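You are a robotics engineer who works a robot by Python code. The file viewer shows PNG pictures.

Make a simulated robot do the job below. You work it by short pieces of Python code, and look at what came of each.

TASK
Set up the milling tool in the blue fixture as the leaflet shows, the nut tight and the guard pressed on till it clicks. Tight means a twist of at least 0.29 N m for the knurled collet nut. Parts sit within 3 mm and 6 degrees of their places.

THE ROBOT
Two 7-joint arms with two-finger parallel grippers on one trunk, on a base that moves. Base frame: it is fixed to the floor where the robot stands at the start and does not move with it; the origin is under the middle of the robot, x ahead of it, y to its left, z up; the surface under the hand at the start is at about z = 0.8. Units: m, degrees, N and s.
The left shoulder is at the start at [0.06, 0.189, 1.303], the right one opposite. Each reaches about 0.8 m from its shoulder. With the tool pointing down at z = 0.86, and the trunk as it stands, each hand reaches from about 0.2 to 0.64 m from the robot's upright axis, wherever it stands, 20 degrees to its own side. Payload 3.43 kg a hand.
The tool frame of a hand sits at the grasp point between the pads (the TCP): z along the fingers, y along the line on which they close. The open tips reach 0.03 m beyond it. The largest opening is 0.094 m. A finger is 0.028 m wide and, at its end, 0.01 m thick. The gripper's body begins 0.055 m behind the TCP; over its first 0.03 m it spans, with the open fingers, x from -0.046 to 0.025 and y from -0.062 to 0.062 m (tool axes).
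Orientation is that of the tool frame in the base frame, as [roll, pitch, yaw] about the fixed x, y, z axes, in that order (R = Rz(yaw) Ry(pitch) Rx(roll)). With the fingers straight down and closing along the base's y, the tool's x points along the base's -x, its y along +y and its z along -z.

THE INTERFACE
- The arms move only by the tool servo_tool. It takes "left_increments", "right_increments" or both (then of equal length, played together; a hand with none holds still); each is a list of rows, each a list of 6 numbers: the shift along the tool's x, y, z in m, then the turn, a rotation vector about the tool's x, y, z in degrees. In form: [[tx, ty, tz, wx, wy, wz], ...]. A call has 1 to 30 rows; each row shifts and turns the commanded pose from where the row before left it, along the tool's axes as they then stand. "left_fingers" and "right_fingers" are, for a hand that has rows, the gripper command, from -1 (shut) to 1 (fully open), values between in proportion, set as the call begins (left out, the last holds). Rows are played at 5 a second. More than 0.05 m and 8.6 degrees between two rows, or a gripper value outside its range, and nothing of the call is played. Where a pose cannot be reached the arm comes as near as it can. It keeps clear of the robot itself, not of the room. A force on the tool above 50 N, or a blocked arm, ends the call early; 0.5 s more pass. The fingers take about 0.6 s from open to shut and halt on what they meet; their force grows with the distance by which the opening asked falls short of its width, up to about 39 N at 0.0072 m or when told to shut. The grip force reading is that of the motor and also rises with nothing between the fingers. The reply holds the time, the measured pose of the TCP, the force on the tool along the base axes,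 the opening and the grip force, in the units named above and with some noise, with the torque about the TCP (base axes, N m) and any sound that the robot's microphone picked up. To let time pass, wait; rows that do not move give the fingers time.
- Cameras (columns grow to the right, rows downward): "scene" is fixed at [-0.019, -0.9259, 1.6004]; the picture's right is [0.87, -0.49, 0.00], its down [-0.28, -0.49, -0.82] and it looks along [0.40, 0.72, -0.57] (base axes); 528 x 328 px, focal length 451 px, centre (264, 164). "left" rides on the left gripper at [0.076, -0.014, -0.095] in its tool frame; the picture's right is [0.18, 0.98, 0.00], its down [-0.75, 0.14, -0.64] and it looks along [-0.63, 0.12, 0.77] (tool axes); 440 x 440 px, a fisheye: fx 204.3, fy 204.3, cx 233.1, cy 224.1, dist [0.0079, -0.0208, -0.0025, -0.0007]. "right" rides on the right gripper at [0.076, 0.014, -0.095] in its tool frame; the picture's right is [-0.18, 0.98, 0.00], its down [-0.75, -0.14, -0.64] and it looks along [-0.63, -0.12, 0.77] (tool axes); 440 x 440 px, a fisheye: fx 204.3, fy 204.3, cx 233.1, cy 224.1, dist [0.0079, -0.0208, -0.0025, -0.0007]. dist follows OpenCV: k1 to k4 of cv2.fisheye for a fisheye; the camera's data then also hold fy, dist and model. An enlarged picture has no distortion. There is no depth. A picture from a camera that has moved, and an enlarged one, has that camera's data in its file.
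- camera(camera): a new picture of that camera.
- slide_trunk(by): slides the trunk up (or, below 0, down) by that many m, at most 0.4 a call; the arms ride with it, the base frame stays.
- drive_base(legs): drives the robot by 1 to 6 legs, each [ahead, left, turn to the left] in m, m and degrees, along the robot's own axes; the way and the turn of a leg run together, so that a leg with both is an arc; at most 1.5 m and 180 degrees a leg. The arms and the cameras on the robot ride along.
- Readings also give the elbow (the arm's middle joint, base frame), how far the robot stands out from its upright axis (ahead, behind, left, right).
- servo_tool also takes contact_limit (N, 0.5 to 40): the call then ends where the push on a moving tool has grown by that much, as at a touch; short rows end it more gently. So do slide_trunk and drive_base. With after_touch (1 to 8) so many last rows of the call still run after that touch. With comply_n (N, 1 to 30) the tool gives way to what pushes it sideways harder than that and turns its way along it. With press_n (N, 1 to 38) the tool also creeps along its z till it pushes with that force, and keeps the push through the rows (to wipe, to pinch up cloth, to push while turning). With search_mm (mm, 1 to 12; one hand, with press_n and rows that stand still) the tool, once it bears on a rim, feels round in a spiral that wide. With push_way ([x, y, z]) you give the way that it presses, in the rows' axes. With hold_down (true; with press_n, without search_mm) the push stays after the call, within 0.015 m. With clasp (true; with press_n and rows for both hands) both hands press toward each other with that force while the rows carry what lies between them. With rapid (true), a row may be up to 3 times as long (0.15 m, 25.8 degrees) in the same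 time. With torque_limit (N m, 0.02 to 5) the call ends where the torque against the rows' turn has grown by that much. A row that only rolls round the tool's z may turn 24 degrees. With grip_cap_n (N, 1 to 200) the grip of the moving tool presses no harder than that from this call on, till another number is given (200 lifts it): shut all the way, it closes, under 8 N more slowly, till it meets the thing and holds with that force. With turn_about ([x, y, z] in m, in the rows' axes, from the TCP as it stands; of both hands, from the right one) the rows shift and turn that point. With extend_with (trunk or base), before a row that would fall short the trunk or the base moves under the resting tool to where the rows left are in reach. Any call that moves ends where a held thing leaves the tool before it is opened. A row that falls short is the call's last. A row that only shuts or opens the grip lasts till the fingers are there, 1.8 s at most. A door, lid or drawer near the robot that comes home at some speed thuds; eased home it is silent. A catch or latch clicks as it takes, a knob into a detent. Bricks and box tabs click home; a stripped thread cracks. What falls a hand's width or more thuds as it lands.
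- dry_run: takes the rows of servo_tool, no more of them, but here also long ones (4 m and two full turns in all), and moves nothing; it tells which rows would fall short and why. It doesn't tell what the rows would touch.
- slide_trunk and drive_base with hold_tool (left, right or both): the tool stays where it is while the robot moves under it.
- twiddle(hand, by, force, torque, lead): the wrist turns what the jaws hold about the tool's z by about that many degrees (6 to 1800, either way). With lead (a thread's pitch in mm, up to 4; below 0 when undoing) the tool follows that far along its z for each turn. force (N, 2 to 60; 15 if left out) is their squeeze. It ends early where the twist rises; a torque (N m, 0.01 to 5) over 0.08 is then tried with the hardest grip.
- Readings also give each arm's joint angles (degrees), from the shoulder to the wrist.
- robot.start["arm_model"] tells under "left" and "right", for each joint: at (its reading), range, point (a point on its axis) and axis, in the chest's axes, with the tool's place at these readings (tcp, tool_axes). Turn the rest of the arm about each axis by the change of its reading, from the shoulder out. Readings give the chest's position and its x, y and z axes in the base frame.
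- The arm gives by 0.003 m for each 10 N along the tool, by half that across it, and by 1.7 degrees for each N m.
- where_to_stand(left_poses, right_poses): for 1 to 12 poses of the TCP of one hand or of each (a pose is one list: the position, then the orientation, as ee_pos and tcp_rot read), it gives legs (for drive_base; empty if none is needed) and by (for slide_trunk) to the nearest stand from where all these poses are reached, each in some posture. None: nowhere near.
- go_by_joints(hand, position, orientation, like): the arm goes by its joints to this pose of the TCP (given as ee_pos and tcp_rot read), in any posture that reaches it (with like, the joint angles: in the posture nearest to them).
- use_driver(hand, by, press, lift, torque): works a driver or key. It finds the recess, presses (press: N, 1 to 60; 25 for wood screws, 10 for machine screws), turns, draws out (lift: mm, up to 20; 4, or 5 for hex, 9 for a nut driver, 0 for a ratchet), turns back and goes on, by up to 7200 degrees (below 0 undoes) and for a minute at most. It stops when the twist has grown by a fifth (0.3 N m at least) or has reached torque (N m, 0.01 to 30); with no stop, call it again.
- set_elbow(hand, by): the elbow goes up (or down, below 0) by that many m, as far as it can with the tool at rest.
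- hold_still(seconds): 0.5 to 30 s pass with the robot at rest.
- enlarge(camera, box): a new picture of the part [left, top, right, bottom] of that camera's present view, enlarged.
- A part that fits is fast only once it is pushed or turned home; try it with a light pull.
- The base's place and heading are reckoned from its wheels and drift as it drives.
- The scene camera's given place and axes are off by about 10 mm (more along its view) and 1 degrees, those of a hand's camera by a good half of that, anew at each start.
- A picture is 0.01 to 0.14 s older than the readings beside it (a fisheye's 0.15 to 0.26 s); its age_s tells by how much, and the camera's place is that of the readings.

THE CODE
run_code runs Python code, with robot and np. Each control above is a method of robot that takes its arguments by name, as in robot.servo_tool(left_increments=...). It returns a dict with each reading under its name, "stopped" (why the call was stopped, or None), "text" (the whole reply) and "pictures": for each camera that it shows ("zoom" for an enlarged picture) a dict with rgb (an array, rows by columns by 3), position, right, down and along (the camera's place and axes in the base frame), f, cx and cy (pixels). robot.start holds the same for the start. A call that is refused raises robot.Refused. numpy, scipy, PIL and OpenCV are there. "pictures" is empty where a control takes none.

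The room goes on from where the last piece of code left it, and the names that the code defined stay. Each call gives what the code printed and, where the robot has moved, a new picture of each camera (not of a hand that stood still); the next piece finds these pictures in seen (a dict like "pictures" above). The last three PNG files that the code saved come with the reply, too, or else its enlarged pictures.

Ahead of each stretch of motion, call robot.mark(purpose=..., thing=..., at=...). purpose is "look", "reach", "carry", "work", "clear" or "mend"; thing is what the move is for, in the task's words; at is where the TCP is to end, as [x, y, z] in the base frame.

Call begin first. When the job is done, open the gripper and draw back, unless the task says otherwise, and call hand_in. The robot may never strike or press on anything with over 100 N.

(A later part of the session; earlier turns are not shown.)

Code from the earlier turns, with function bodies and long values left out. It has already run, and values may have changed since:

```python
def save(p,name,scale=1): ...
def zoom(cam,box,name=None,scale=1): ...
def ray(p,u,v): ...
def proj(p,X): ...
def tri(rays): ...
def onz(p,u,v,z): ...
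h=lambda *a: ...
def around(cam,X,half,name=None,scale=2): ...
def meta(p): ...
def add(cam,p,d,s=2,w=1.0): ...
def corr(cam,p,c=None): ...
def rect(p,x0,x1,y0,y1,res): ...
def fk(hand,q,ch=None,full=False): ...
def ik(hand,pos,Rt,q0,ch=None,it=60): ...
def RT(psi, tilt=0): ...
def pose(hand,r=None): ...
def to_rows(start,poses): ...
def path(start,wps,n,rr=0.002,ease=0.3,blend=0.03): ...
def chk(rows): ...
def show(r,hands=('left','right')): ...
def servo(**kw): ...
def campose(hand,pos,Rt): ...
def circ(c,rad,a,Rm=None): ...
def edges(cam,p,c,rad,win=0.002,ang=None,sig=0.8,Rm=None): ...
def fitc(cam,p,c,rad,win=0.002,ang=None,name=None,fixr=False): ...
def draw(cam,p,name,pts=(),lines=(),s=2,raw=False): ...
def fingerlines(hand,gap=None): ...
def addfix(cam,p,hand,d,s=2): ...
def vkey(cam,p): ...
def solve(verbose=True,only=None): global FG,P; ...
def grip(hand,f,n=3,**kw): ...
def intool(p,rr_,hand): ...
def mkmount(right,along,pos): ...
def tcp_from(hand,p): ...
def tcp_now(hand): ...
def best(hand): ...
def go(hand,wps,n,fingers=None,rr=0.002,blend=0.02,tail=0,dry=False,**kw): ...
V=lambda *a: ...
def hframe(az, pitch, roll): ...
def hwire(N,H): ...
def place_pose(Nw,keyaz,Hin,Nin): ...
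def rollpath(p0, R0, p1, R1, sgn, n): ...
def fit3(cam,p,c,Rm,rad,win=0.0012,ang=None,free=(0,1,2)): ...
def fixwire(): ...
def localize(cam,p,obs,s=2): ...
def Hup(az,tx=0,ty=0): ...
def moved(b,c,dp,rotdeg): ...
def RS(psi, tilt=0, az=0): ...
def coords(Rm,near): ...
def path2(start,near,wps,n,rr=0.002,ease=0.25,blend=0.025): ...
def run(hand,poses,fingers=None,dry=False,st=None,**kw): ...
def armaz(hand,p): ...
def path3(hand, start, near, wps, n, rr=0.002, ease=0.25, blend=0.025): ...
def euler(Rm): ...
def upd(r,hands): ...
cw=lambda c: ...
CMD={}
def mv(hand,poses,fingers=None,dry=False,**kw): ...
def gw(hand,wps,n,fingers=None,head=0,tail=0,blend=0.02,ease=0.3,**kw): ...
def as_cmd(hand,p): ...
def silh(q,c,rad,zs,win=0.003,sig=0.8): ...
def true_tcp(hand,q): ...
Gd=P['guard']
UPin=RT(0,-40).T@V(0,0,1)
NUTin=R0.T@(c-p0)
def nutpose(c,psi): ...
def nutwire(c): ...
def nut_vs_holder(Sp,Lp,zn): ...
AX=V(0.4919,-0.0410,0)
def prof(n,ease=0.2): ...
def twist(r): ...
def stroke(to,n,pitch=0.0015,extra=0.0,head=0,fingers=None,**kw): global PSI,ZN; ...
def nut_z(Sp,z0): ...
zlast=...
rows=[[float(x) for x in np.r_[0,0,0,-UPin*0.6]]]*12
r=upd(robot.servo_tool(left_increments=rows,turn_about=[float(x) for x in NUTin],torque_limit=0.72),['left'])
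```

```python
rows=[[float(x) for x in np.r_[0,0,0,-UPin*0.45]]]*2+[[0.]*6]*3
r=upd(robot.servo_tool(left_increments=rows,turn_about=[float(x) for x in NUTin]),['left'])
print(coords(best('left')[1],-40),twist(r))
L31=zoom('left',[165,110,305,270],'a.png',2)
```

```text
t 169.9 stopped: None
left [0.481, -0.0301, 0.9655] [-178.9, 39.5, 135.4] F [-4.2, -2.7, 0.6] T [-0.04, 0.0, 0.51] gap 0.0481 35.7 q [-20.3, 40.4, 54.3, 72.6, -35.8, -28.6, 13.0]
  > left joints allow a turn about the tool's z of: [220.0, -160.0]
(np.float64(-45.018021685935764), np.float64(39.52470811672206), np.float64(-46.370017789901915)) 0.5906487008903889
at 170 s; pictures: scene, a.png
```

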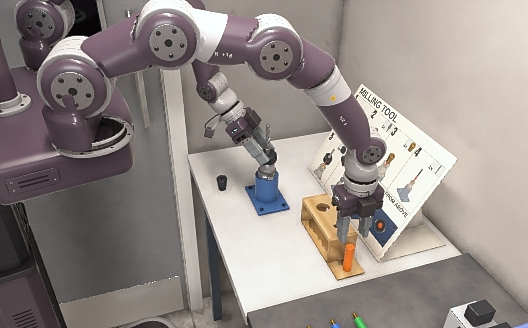

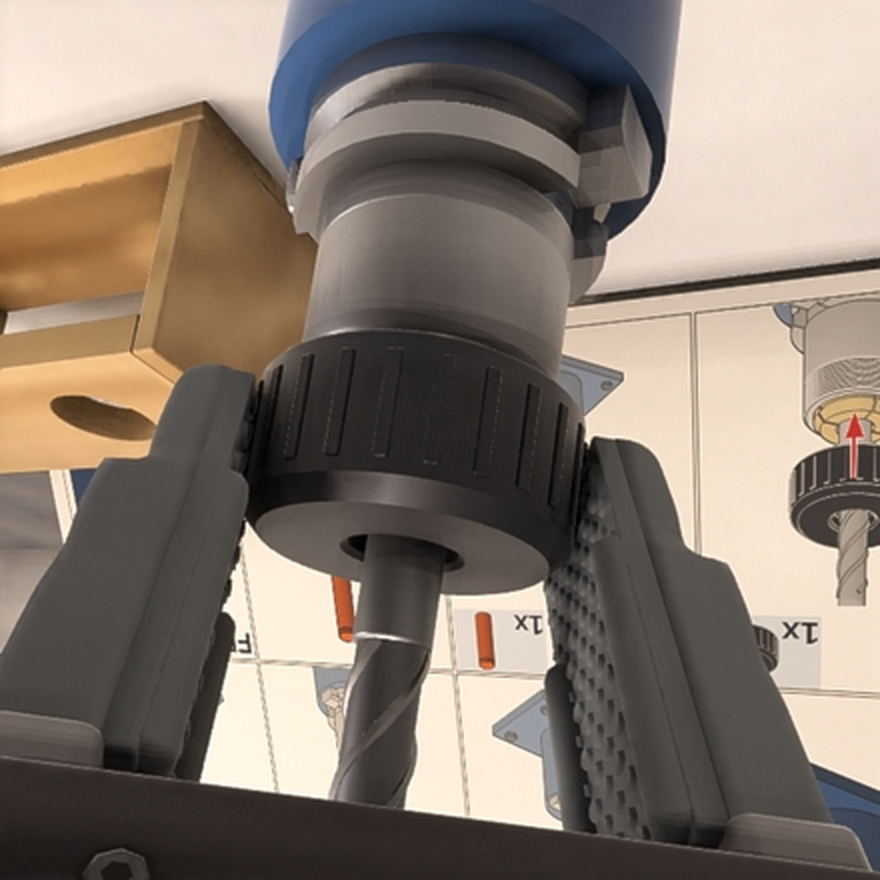

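```python
R29=around('right',Gd,40); Rq=as_cmd('right',R29); fg=fitc('right',Rq,Gd,0.0086,0.001,name='c.png'); print(fg,(fg[0]-Gd)*1000,(best('right')[0]-CMD['right'][0])*1000)
CMD['right']=(CMD['right'][0]-(fg[0]-Gd),CMD['right'][1])
CMD['left']=best('left'); p0,R0=CMD['left']
Lpark=(V(0.43,0.135,1.03),RT(-18,-40))
c=campose('left',*Lpark); print(proj(c,[[0.4926,-0.041,z] for z in (0.88,0.95,1.036,1.1)]))
hz=R0[:,2].copy(); hz[2]=0; hz/=np.linalg.norm(hz)
WL=[(p0-hz*0.055+V(0,0,0.035),R0),Lpark]
psL=[CMD['left']]*2+path(CMD['left'],WL,13,blend=0.02)
psR=[CMD['right']]*8+path(CMD['right'],[(V(Gd[0],Gd[1],0.872),RT(-100.8))],7)
rR=to_rows(CMD['right'],psR); rL=to_rows(CMD['left'],psL); print(chk(rR),chk(rL))
print('finger tips to axis',[round(min(np.linalg.norm((p+R_@V(sx*0.014,sy*0.033,0.03)-AX)[:2]) for sx in(1,-1) for sy in(1,-1)),3) for p,R_ in psL])
d=robot.dry_run(left_increments=rL,right_increments=rR)['text']; print(d); assert 'every row' in d
robot.mark(purpose='reach',thing='guard (right hand); the left hand lets go of the nut and draws back',at=[float(Gd[0]),float(Gd[1]),0.872])
r=servo(left_increments=rL,right_increments=rR,left_fingers=0.45,right_fingers=-0.1)
assert r['stopped'] is None
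CMD['right']=psR[-1]; CMD['left']=psL[-1]
r=grip('right',-1,3)
R30=zoom('right',[190,130,290,250],'a.png',2)
S32=zoom('scene',[222,115,330,185]); draw('scene',S32,'b.png',lines=[[AX+V(0,0,0.95),AX+V(0,0,1.036)]])
```

```text
(array([ 0.5216, -0.3645,  0.8758]), np.float64(0.009141697017380586), array([268.2415, 227.2629]), 0.8478260869565217) [-0.243  -0.0551  0.    ] [1.7649 0.481  1.4615]
[[134.7596 120.3304]
 [119.1269 162.2403]
 [102.902  225.9332]
 [ 95.9967 276.8184]]
(np.float64(0.0125), np.float64(0.0)) (np.float64(0.0202), np.float64(4.27))
finger tips to axis [np.float64(0.034), np.float64(0.034), np.float64(0.035), np.float64(0.033), np.float64(0.034), np.float64(0.041), np.float64(0.05), np.float64(0.058), np.float64(0.069), np.float64(0.084), np.float64(0.101), np.float64(0.117), np.float64(0.13), np.float64(0.138), np.float64(0.142)]
every row is in reach
t 174.0 stopped: None
left [0.4332, 0.1368, 1.0289] [-179.5, 39.9, 161.6] F [0.0, 0.1, 0.9] T [-0.03, 0.01, 0.01] gap 0.0681 0.1 q [-1.9, 12.9, 66.8, 97.3, -18.4, -37.1, 2.0]
right [0.5233, -0.3647, 0.8735] [179.6, 0.3, 79.7] F [0.0, 0.1, 0.5] T [-0.02, 0.0, 0.02] gap 0.0419 0.1 q [20.7, 78.8, 19.6, 46.3, -0.2, 34.8, 79.9]
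  > left joints allow a turn about the tool's z of: [180.0, -170.0]
  > right joints allow a turn about the tool's z of: [90.0, -250.0]
t 175.0 stopped: None
right [0.5229, -0.3647, 0.8733] [179.8, 0.1, 79.5] F [-0.6, 0.1, -0.4] T [0.01, 0.09, 0.02] gap 0.0194 38.8 q [20.7, 79.1, 19.3, 46.0, -0.2, 35.3, 79.9]
  > right joints allow a turn about the tool's z of: [90.0, -250.0]
at 175 s; pictures: scene, right, left, c.png, a.png, b.png
```

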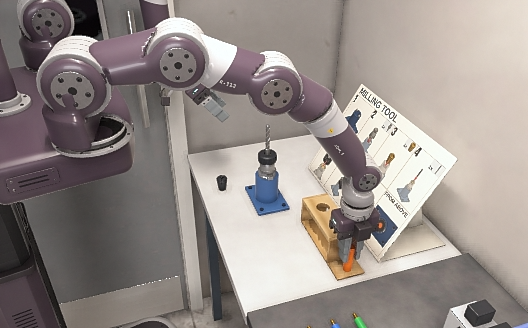

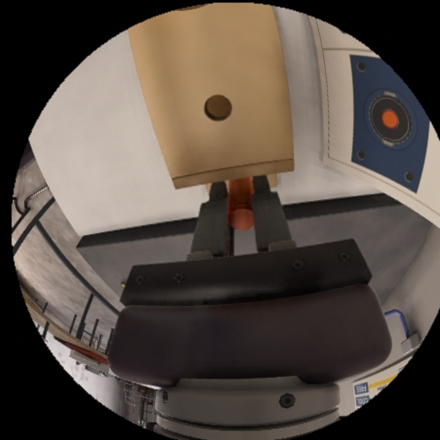

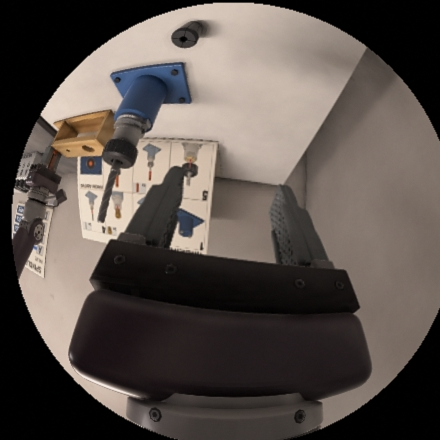

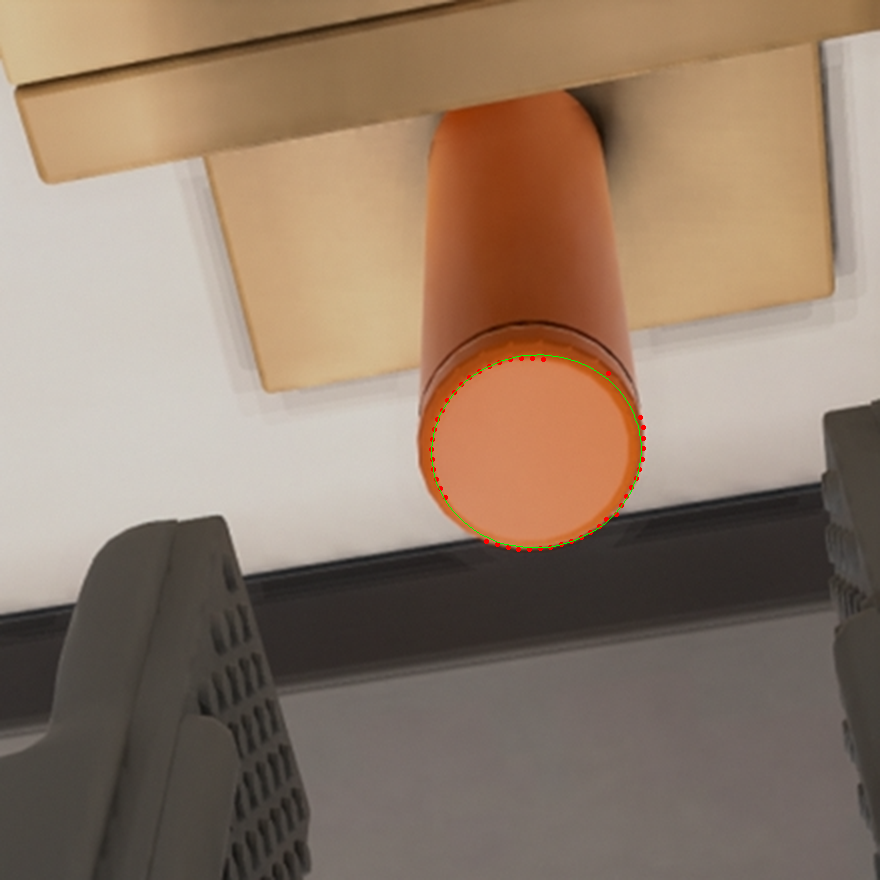

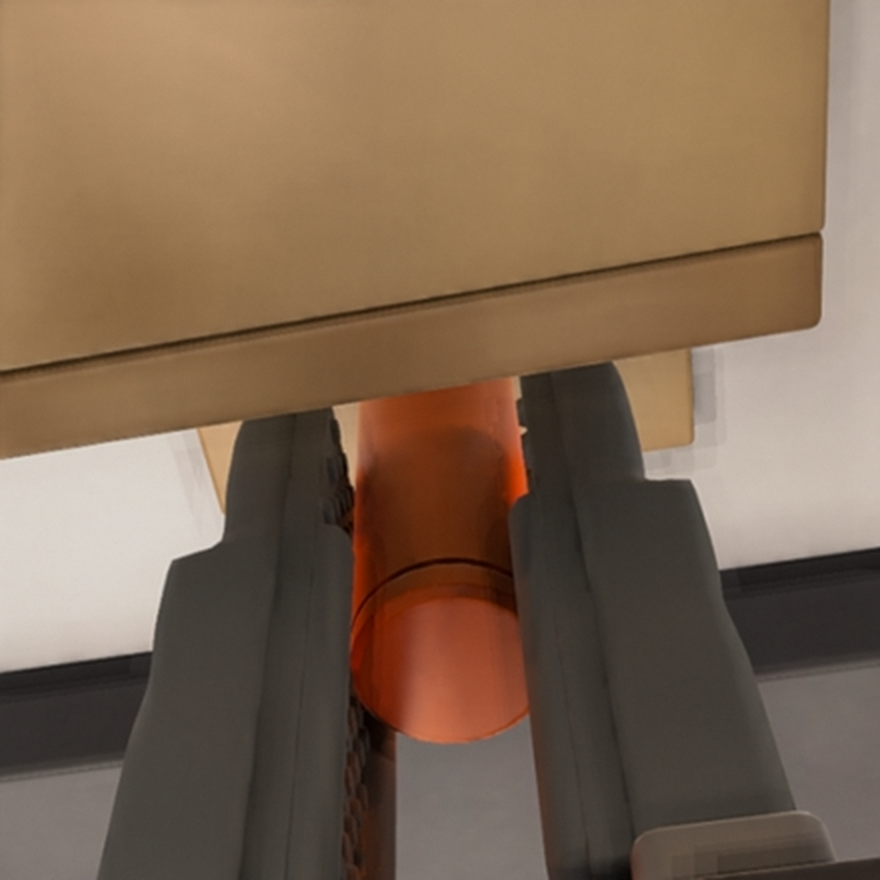

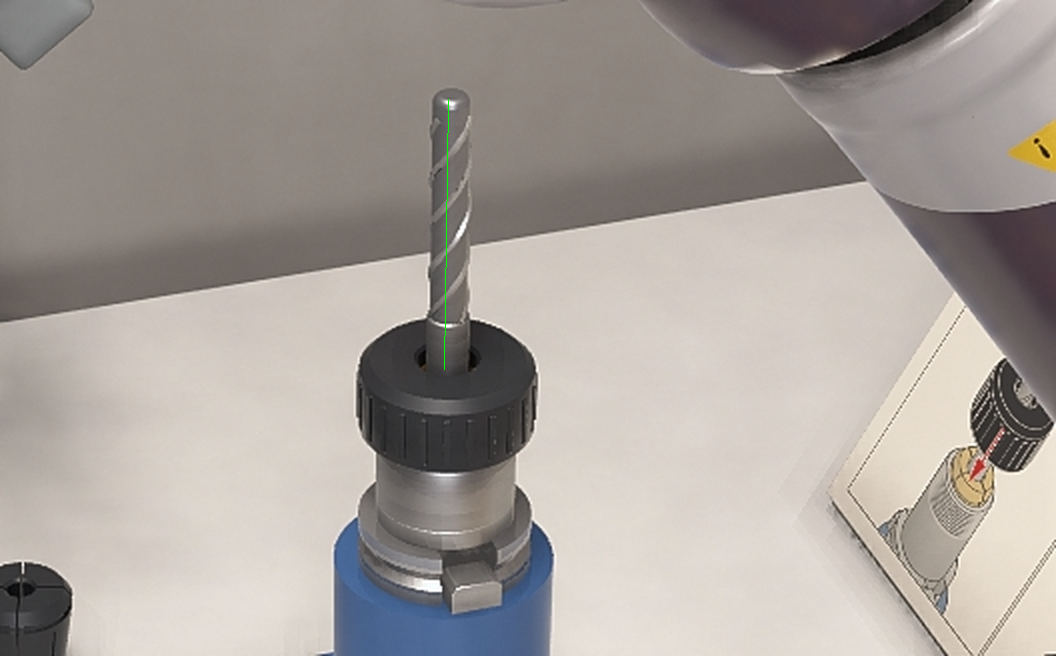

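```python
c0,R0=CMD['right']; Tp=V(AX[0]+0.0006,AX[1]-0.0003,1.036); Rp=RT(-95)
W=[(V(c0[0],c0[1],0.98),R0),(V(0.505,-0.16,1.128),RT(-97)),(V(Tp[0],Tp[1],1.135),Rp),(V(Tp[0],Tp[1],1.111),Rp)]
ps=path(CMD['right'],W,23,blend=0.018); print(np.array([p for p,_ in ps[14:]]))
mv('right',ps,dry=True)
robot.mark(purpose='carry',thing='guard onto the cutter',at=[float(Tp[0]),float(Tp[1]),1.04])
r=mv('right',ps)
S33=zoom('scene',[224,92,312,147]); draw('scene',S33,'a.png',lines=[[Tp-V(0,0,0.08),Tp+V(0,0,0.05)]])
L32=zoom('left',[65,170,145,270]); draw('left',L32,'b.png',lines=[[Tp-V(0,0,0.08),Tp+V(0,0,0.05)]])
R31=zoom('right',[195,100,285,210]); draw('right',as_cmd('right',R31),'c.png',lines=[[Tp-V(0,0,0.08),Tp+V(0,0,0.05)]])
```

```text
[[ 0.505  -0.1612  1.1247]
 [ 0.5021 -0.1322  1.1296]
 [ 0.4991 -0.1037  1.1313]
 [ 0.4965 -0.0792  1.1328]
 [ 0.4943 -0.0588  1.1339]
 [ 0.4931 -0.0466  1.1304]
 [ 0.4925 -0.0414  1.1236]
 [ 0.4925 -0.0413  1.1153]
 [ 0.4925 -0.0413  1.111 ]]
(np.float64(0.0304), np.float64(0.5)) every row is in reach
t 180.7 stopped: None
right [0.491, -0.0399, 1.1107] [179.7, 0.3, 85.2] F [0.0, 1.0, 0.2] T [0.0, -0.03, -0.01] gap 0.0194 39.2 q [-19.3, 33.9, 25.1, 77.7, -0.5, 43.2, 114.4]
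  > right joints allow a turn about the tool's z of: [50.0, -280.0]
   cmd [ 0.4925 -0.0413  1.111 ] reading-cmd mm [-1.1  1.4 -0.4] rot [-0.31 -0.24  0.19]
at 181 s; pictures: scene, right, a.png, b.png, c.png
```

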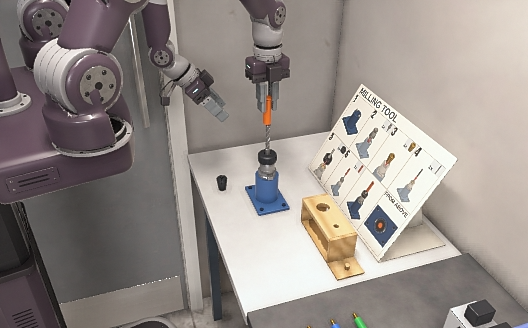

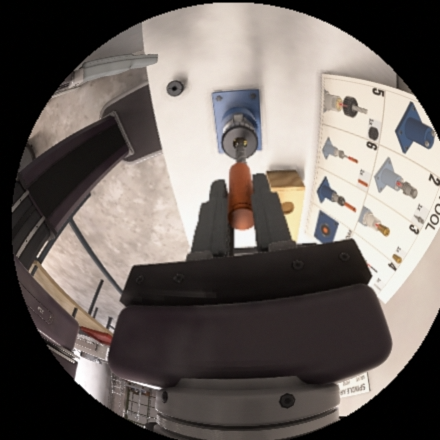

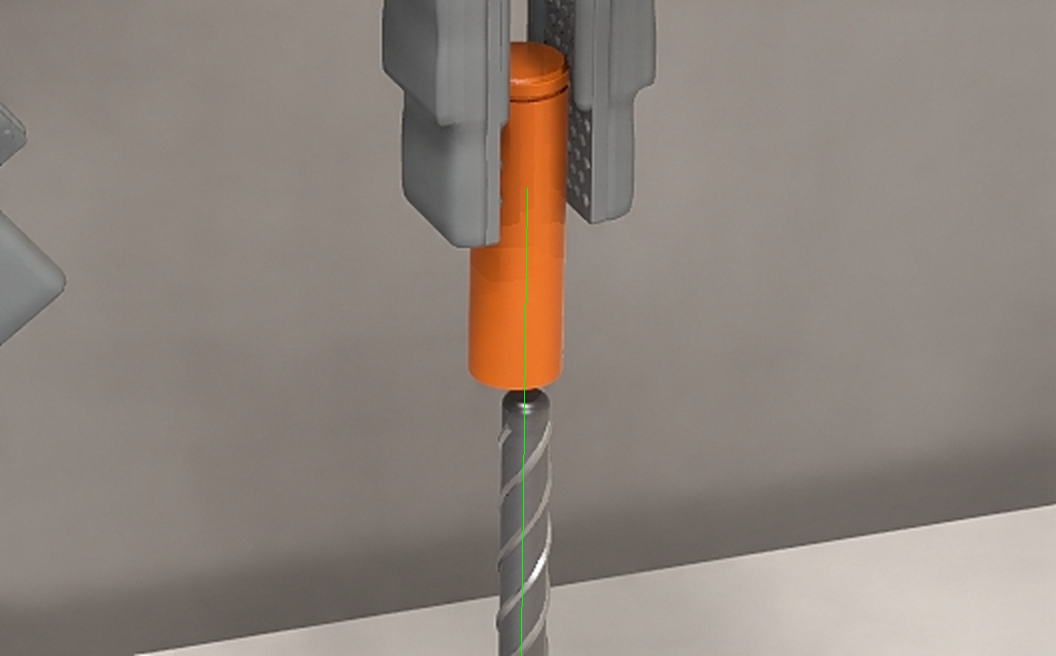

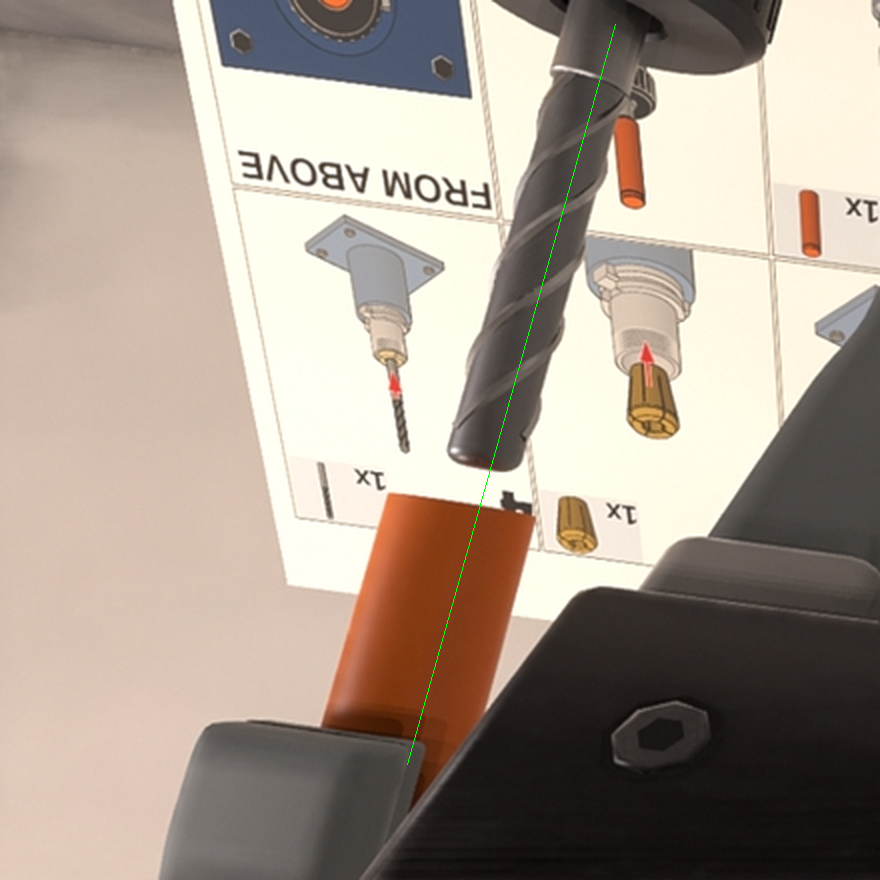

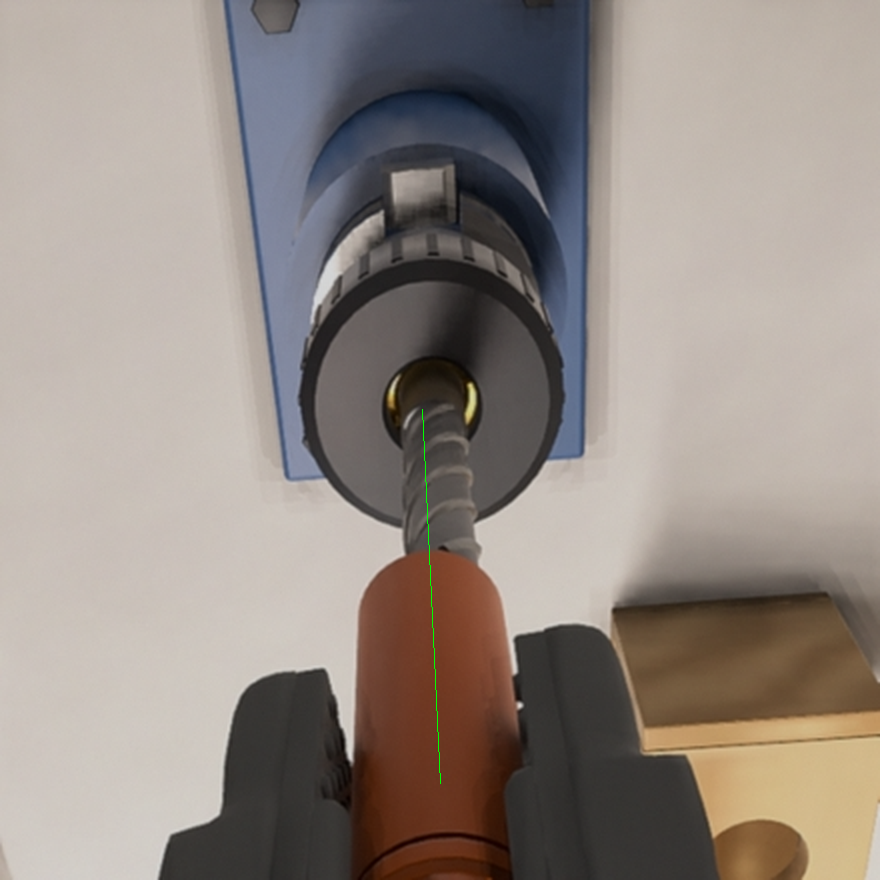

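```python
qS=corr('scene',S33); qL=corr('left',L32); D=[];Ns=[]
for nm,q in (('S',qS),('L',qL)):
    o1,n=silh(q,Tp,0.0051,np.arange(1.029,1.0335,0.001),0.002); o2,_=silh(q,Tp,0.0098,np.arange(1.045,1.07,0.004),0.004)
    print(nm,n,'\n',np.round(o1[:,1:].T*1000,2),'\n',np.round(o2[:,1:].T*1000,2))
    D.append(np.median(o2[:3,1])-np.median(o1[:,1])); Ns.append(n[:2])
off=np.linalg.solve(np.array(Ns),np.array(D)); print(off*1000)
o,_=silh(qL,Tp,0.0059,[0.957,0.959,0.961],0.003); print(o*1000)
```

```text
S [-0.8646  0.5024  0.    ] 
 [[-0.63  0.1  -0.05 -0.12 -0.17]
 [ 3.8   4.73  4.85  4.92  4.97]] 
 [[2.23 2.2  2.23 2.2  2.1  2.07 2.07]
 [9.77 9.73 9.77 9.73 9.7  9.73 9.73]]
L [0.7473 0.6645 0.    ] 
 [[-0.97 -1.07 -1.25 -1.28 -1.25]
 [ 5.33  5.23  5.18  5.05  5.08]] 
 [[-0.53 -2.   -2.   -2.   -2.    0.33 -0.4 ]
 [11.4   9.87  9.87  9.87  9.87 12.13 11.4 ]]
[-2.0405  1.1659]
[[957.     -1.175   5.925]
 [959.     -1.15    5.95 ]
 [961.      0.85    7.95 ]]
at 181 s; pictures: none, as the robot has not moved
```

```python
c0,R0=CMD['right']; c1=c0-V(off[0],off[1],0)
ps=[(c1+V(0,0,-0.0015),R0),(c1+V(0,0,-0.004),R0),(c1+V(0,0,-0.008),R0)]+[(c1+V(0,0,-z),R0) for z in np.arange(0.012,0.081,0.004)]
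r=mv('right',ps,contact_limit=6)
print('down',(CMD['right'][0]-c1)*1000)
S34=zoom('scene',[224,110,312,165],'a.png',2)
L33=zoom('left',[70,140,150,240],'b.png',2)
```

```text
t 185.3 stopped: stopped in row 21 (right hand): the force on the tool changed by as much as was asked; the commanded pose now lies on the row's line, as far along as the tool got
right [0.494, -0.0414, 1.0406] [-180.0, -0.1, 85.2] F [-0.5, 2.0, -1.1] T [0.21, 0.12, 0.02] gap 0.0194 38.3 q [-18.7, 42.6, 27.8, 73.8, 0.1, 35.7, 113.5]
  > right joints allow a turn about the tool's z of: [50.0, -280.0]
  > heard: snap
  > stopped in row 21 (right hand): the force on the tool changed by as much as was asked; the commanded pose now lies on the row's line, as far along as the tool got
   cmd [ 0.4954 -0.0427  1.0396] reading-cmd mm [-1.1  1.4 -0.4] rot [0. 0. 0.]
down [  0.8501  -0.2065 -71.3956]
at 185 s; pictures: scene, right, a.png, b.png
```

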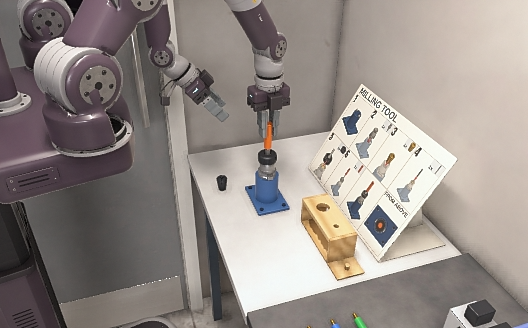

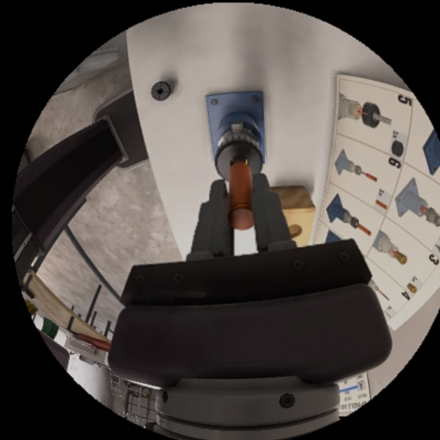

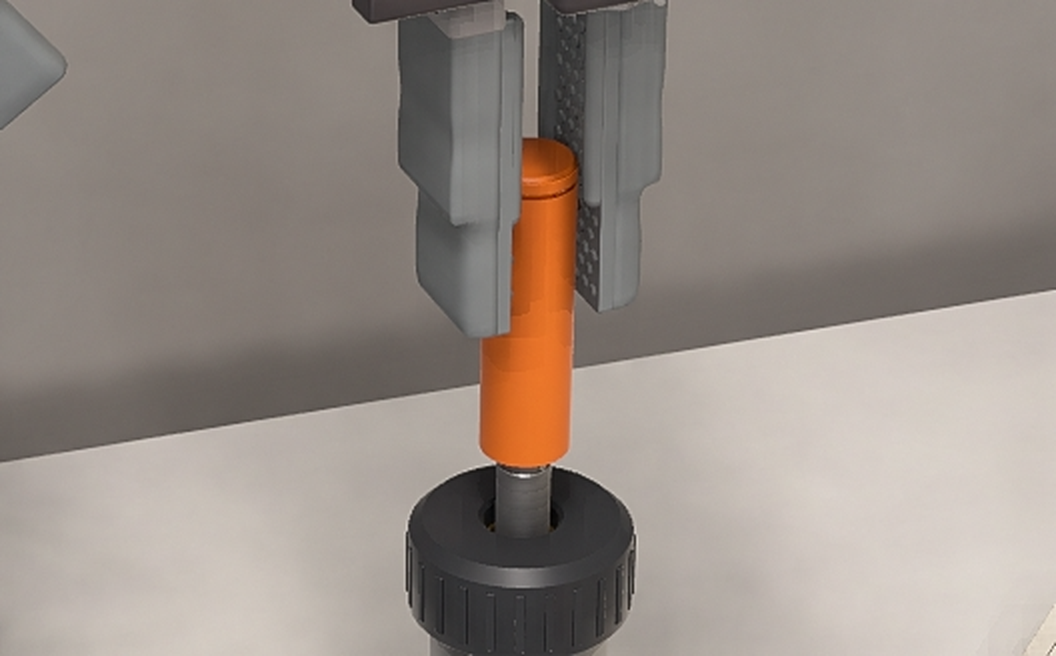

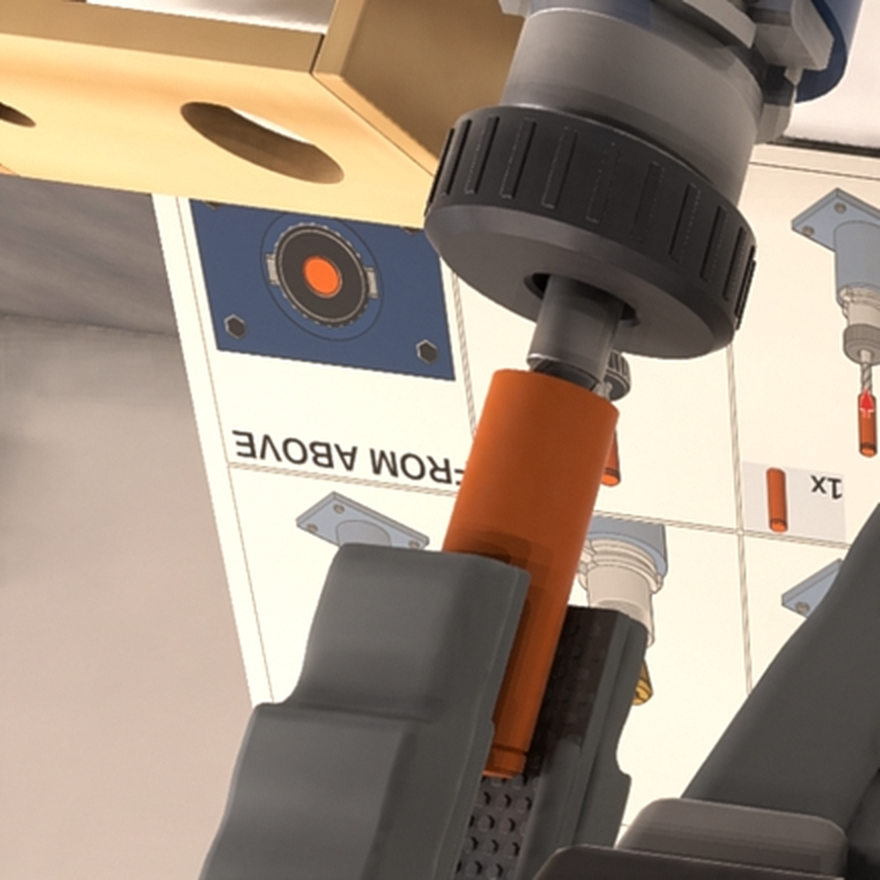

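```python
robot.mark(purpose='work',thing='press the guard home and try it with a light pull',at=[float(x) for x in CMD['right'][0]])
def gz(Sp):
    return silh
r=servo(right_increments=[[0,0,0.001,0,0,0]]*3+[[0]*6]*3)
S35=zoom('scene',[224,110,312,165],'a.png',2)
fz=r['right_contact_force'][2]
if fz>5:
    upm=(fz+2.5)*0.0003
    r=servo(right_increments=[[0,0,-upm/4,0,0,0]]*4+[[0]*6]*3)
S36=zoom('scene',[224,110,312,165],'b.png',2)
L34=zoom('left',[70,140,150,240],'c.png',2)
```

```text
t 186.6 stopped: None
right [0.4936, -0.0413, 1.0405] [179.7, 0.0, 85.2] F [-0.7, 3.1, 4.1] T [0.2, 0.04, 0.0] gap 0.0194 39.2 q [-18.8, 42.6, 27.8, 73.8, 0.0, 35.5, 113.7]
  > right joints allow a turn about the tool's z of: [50.0, -280.0]
at 187 s; pictures: scene, a.png, b.png, c.png
```

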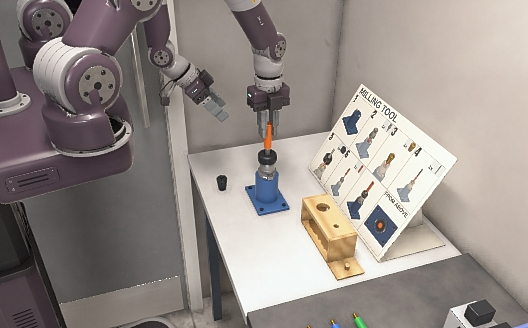

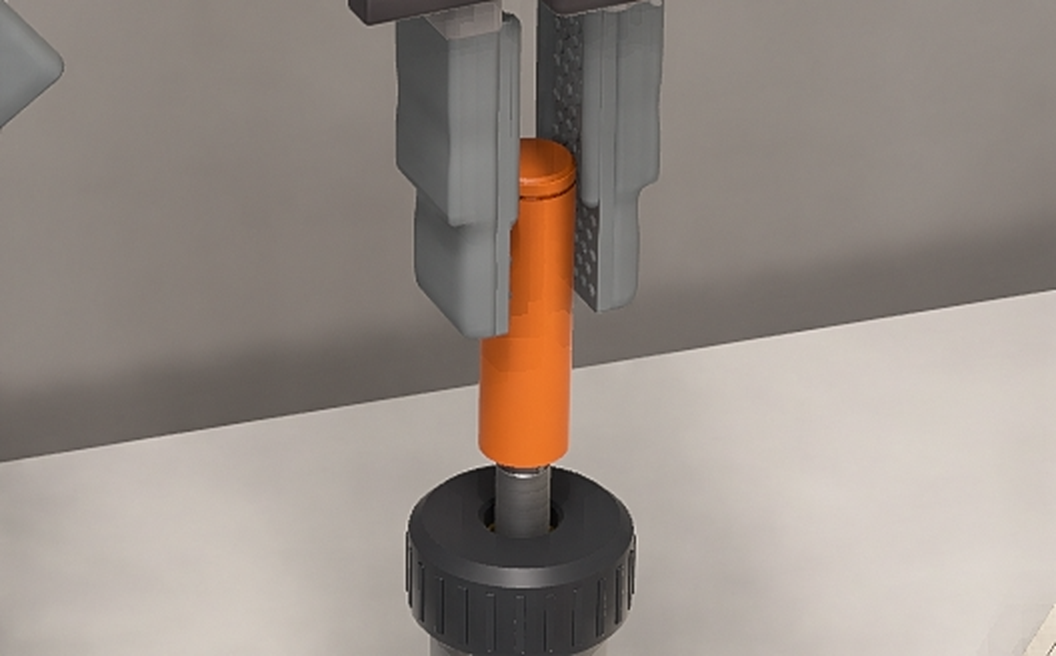

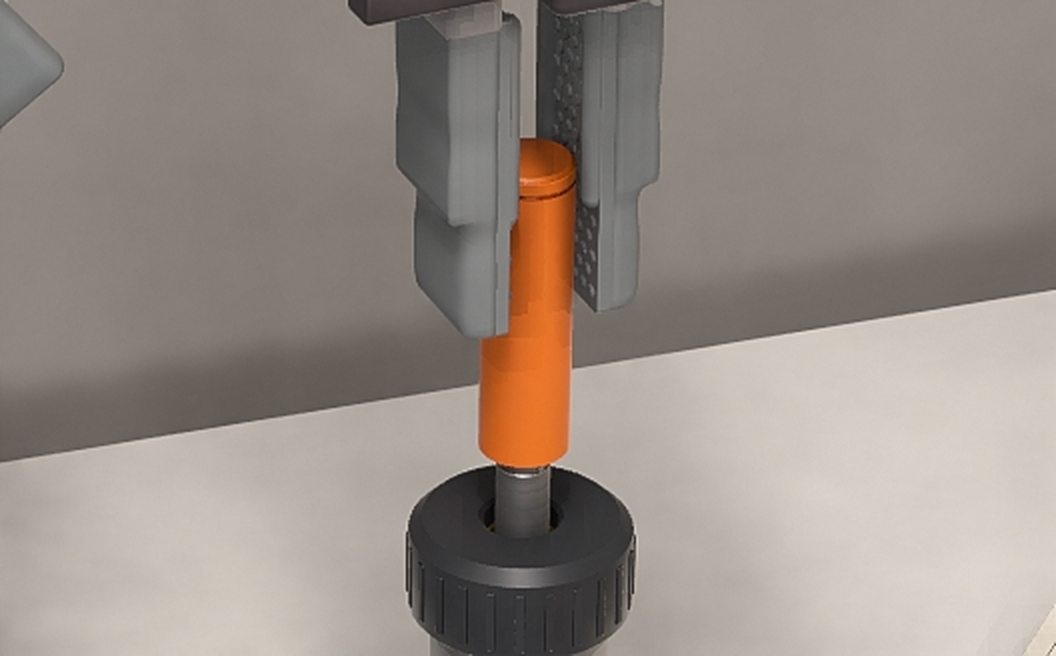

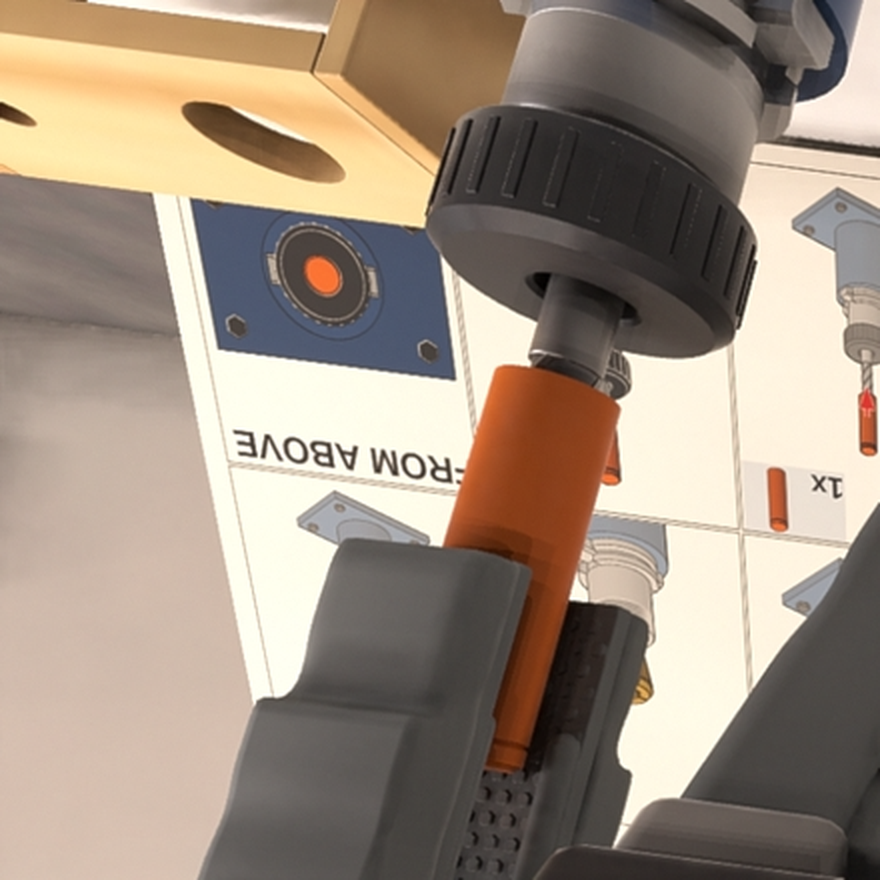

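```python
r=servo(right_increments=[[0,0,-0.0011,0,0,0]]*4+[[0]*6]*3)
S36=zoom('scene',[224,110,312,165],'b.png',2)
L34=zoom('left',[70,140,150,240],'c.png',2)
```

```text
t 188.1 stopped: None
right [0.4945, -0.0406, 1.04] [179.7, -0.1, 85.2] F [-0.8, 2.8, -1.7] T [0.27, 0.04, 0.0] gap 0.0194 39.4 q [-18.8, 42.2, 27.9, 74.1, 0.0, 35.4, 113.6]
  > right joints allow a turn about the tool's z of: [50.0, -280.0]
at 188 s; pictures: scene, b.png, c.png
```

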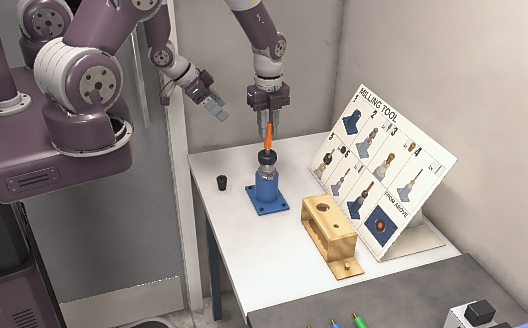

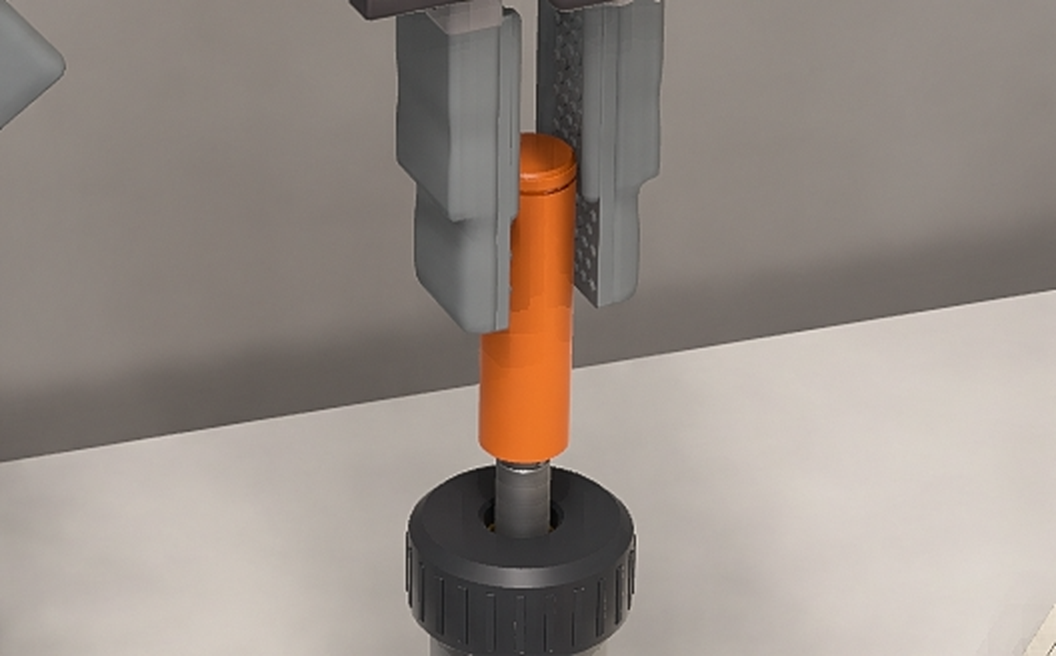

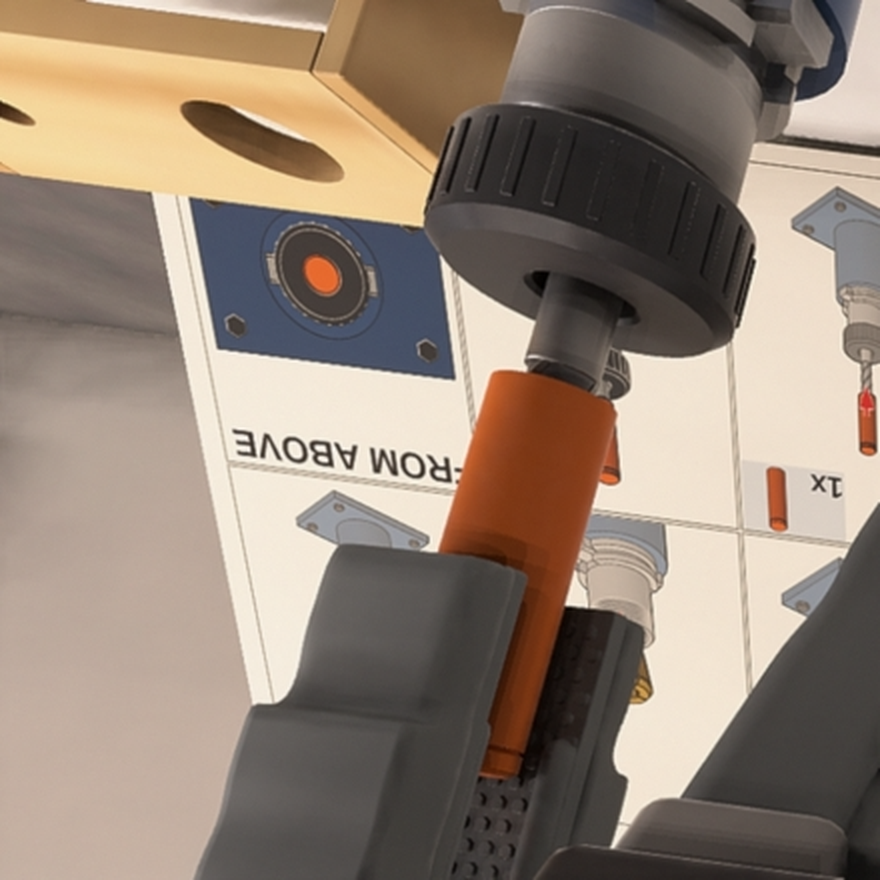

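```python
r=servo(right_increments=[[0,0,0.0016,0,0,0]]*4+[[0]*6]*2)
S37=zoom('scene',[224,110,312,165],'b.png',2)
L35=zoom('left',[70,140,150,240],'c.png',2)
```

```text
t 189.4 stopped: None
right [0.4927, -0.0415, 1.0402] [179.8, 0.1, 85.2] F [-1.7, 1.0, 9.5] T [0.1, 0.13, -0.02] gap 0.0194 38.6 q [-18.8, 43.0, 27.6, 73.4, -0.2, 35.9, 113.9]
  > right joints allow a turn about the tool's z of: [50.0, -280.0]
at 189 s; pictures: scene, b.png, c.png
```

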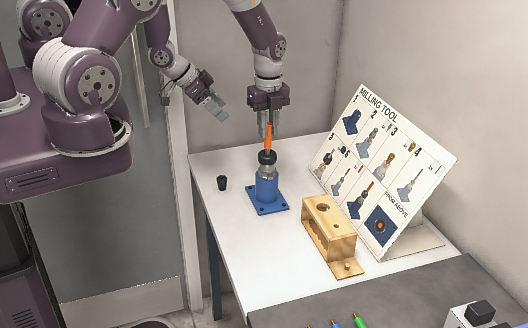

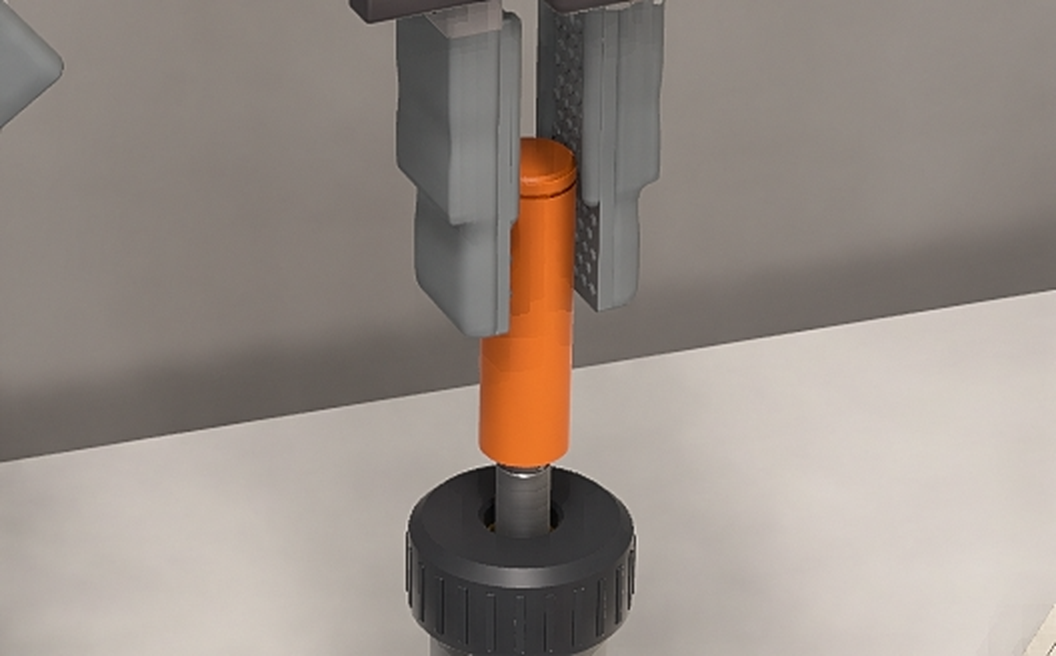

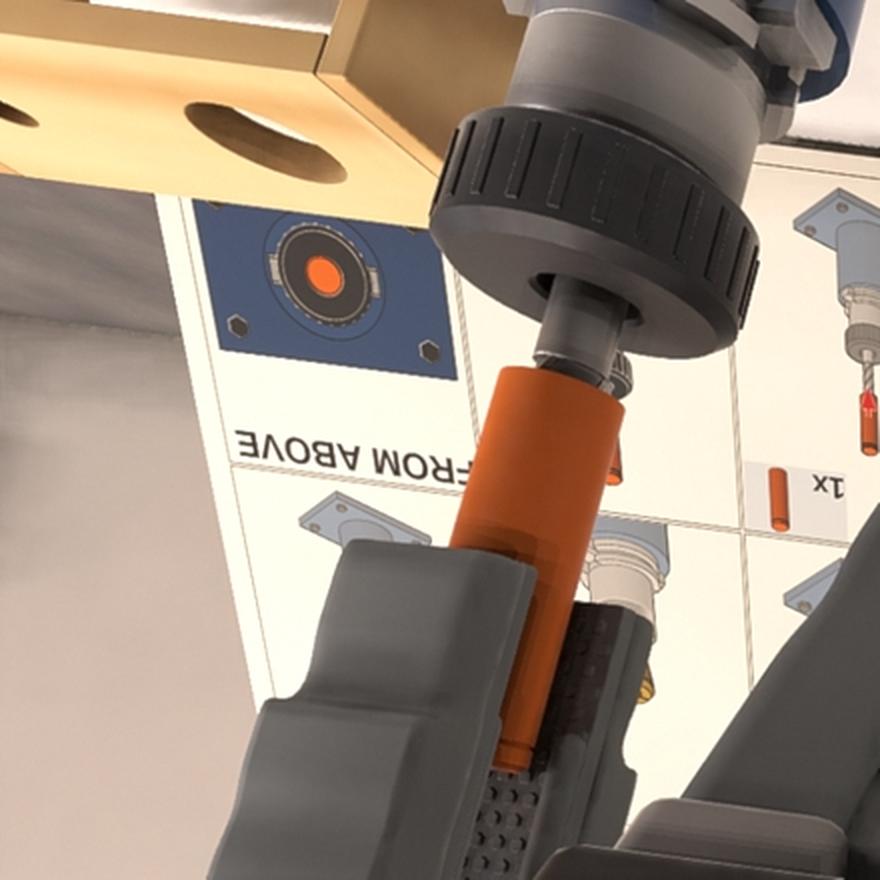

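```python
CMD['right']=(best('right')[0]-V(0,0,0.003),RT(-95)); c0=CMD['right'][0]
W=[(c0+V(0,0,0.085),RT(-95)),(V(0.42,-0.21,1.14),RT(-80))]
gw('right',W,14,head=2,dry=True)
robot.mark(purpose='clear',thing='guard, finished milling tool',at=[0.42,-0.21,1.14])
r=gw('right',W,14,head=2,fingers=0.5)
S38=zoom('scene',[210,112,330,220],'a.png',2)
L36=zoom('left',[75,70,185,235],'b.png',2)
S39=zoom('scene',[195,110,385,295]); draw('scene',S39,'c.png',pts=[P[k] for k in ['rackTL','rackTR','rackTRb','rackc','bcollet','boltFL','boltFR','boltBR']])
```

```text
(np.float64(0.0267), np.float64(2.15)) every row is in reach
t 194.9 stopped: None
right [0.4192, -0.2125, 1.1388] [179.8, 0.1, 100.4] F [0.0, 0.0, -0.2] T [0.01, -0.01, 0.0] gap 0.0701 0.1 q [3.5, 13.4, 32.1, 99.7, -0.1, 34.5, 76.3]
  > right joints allow a turn about the tool's z of: [90.0, -240.0]
   cmd [ 0.42 -0.21  1.14] reading-cmd mm [-0.5 -1.2 -1.2] rot [-0.09 -0.19  0.37]
at 195 s; pictures: scene, right, a.png, b.png, c.png
```

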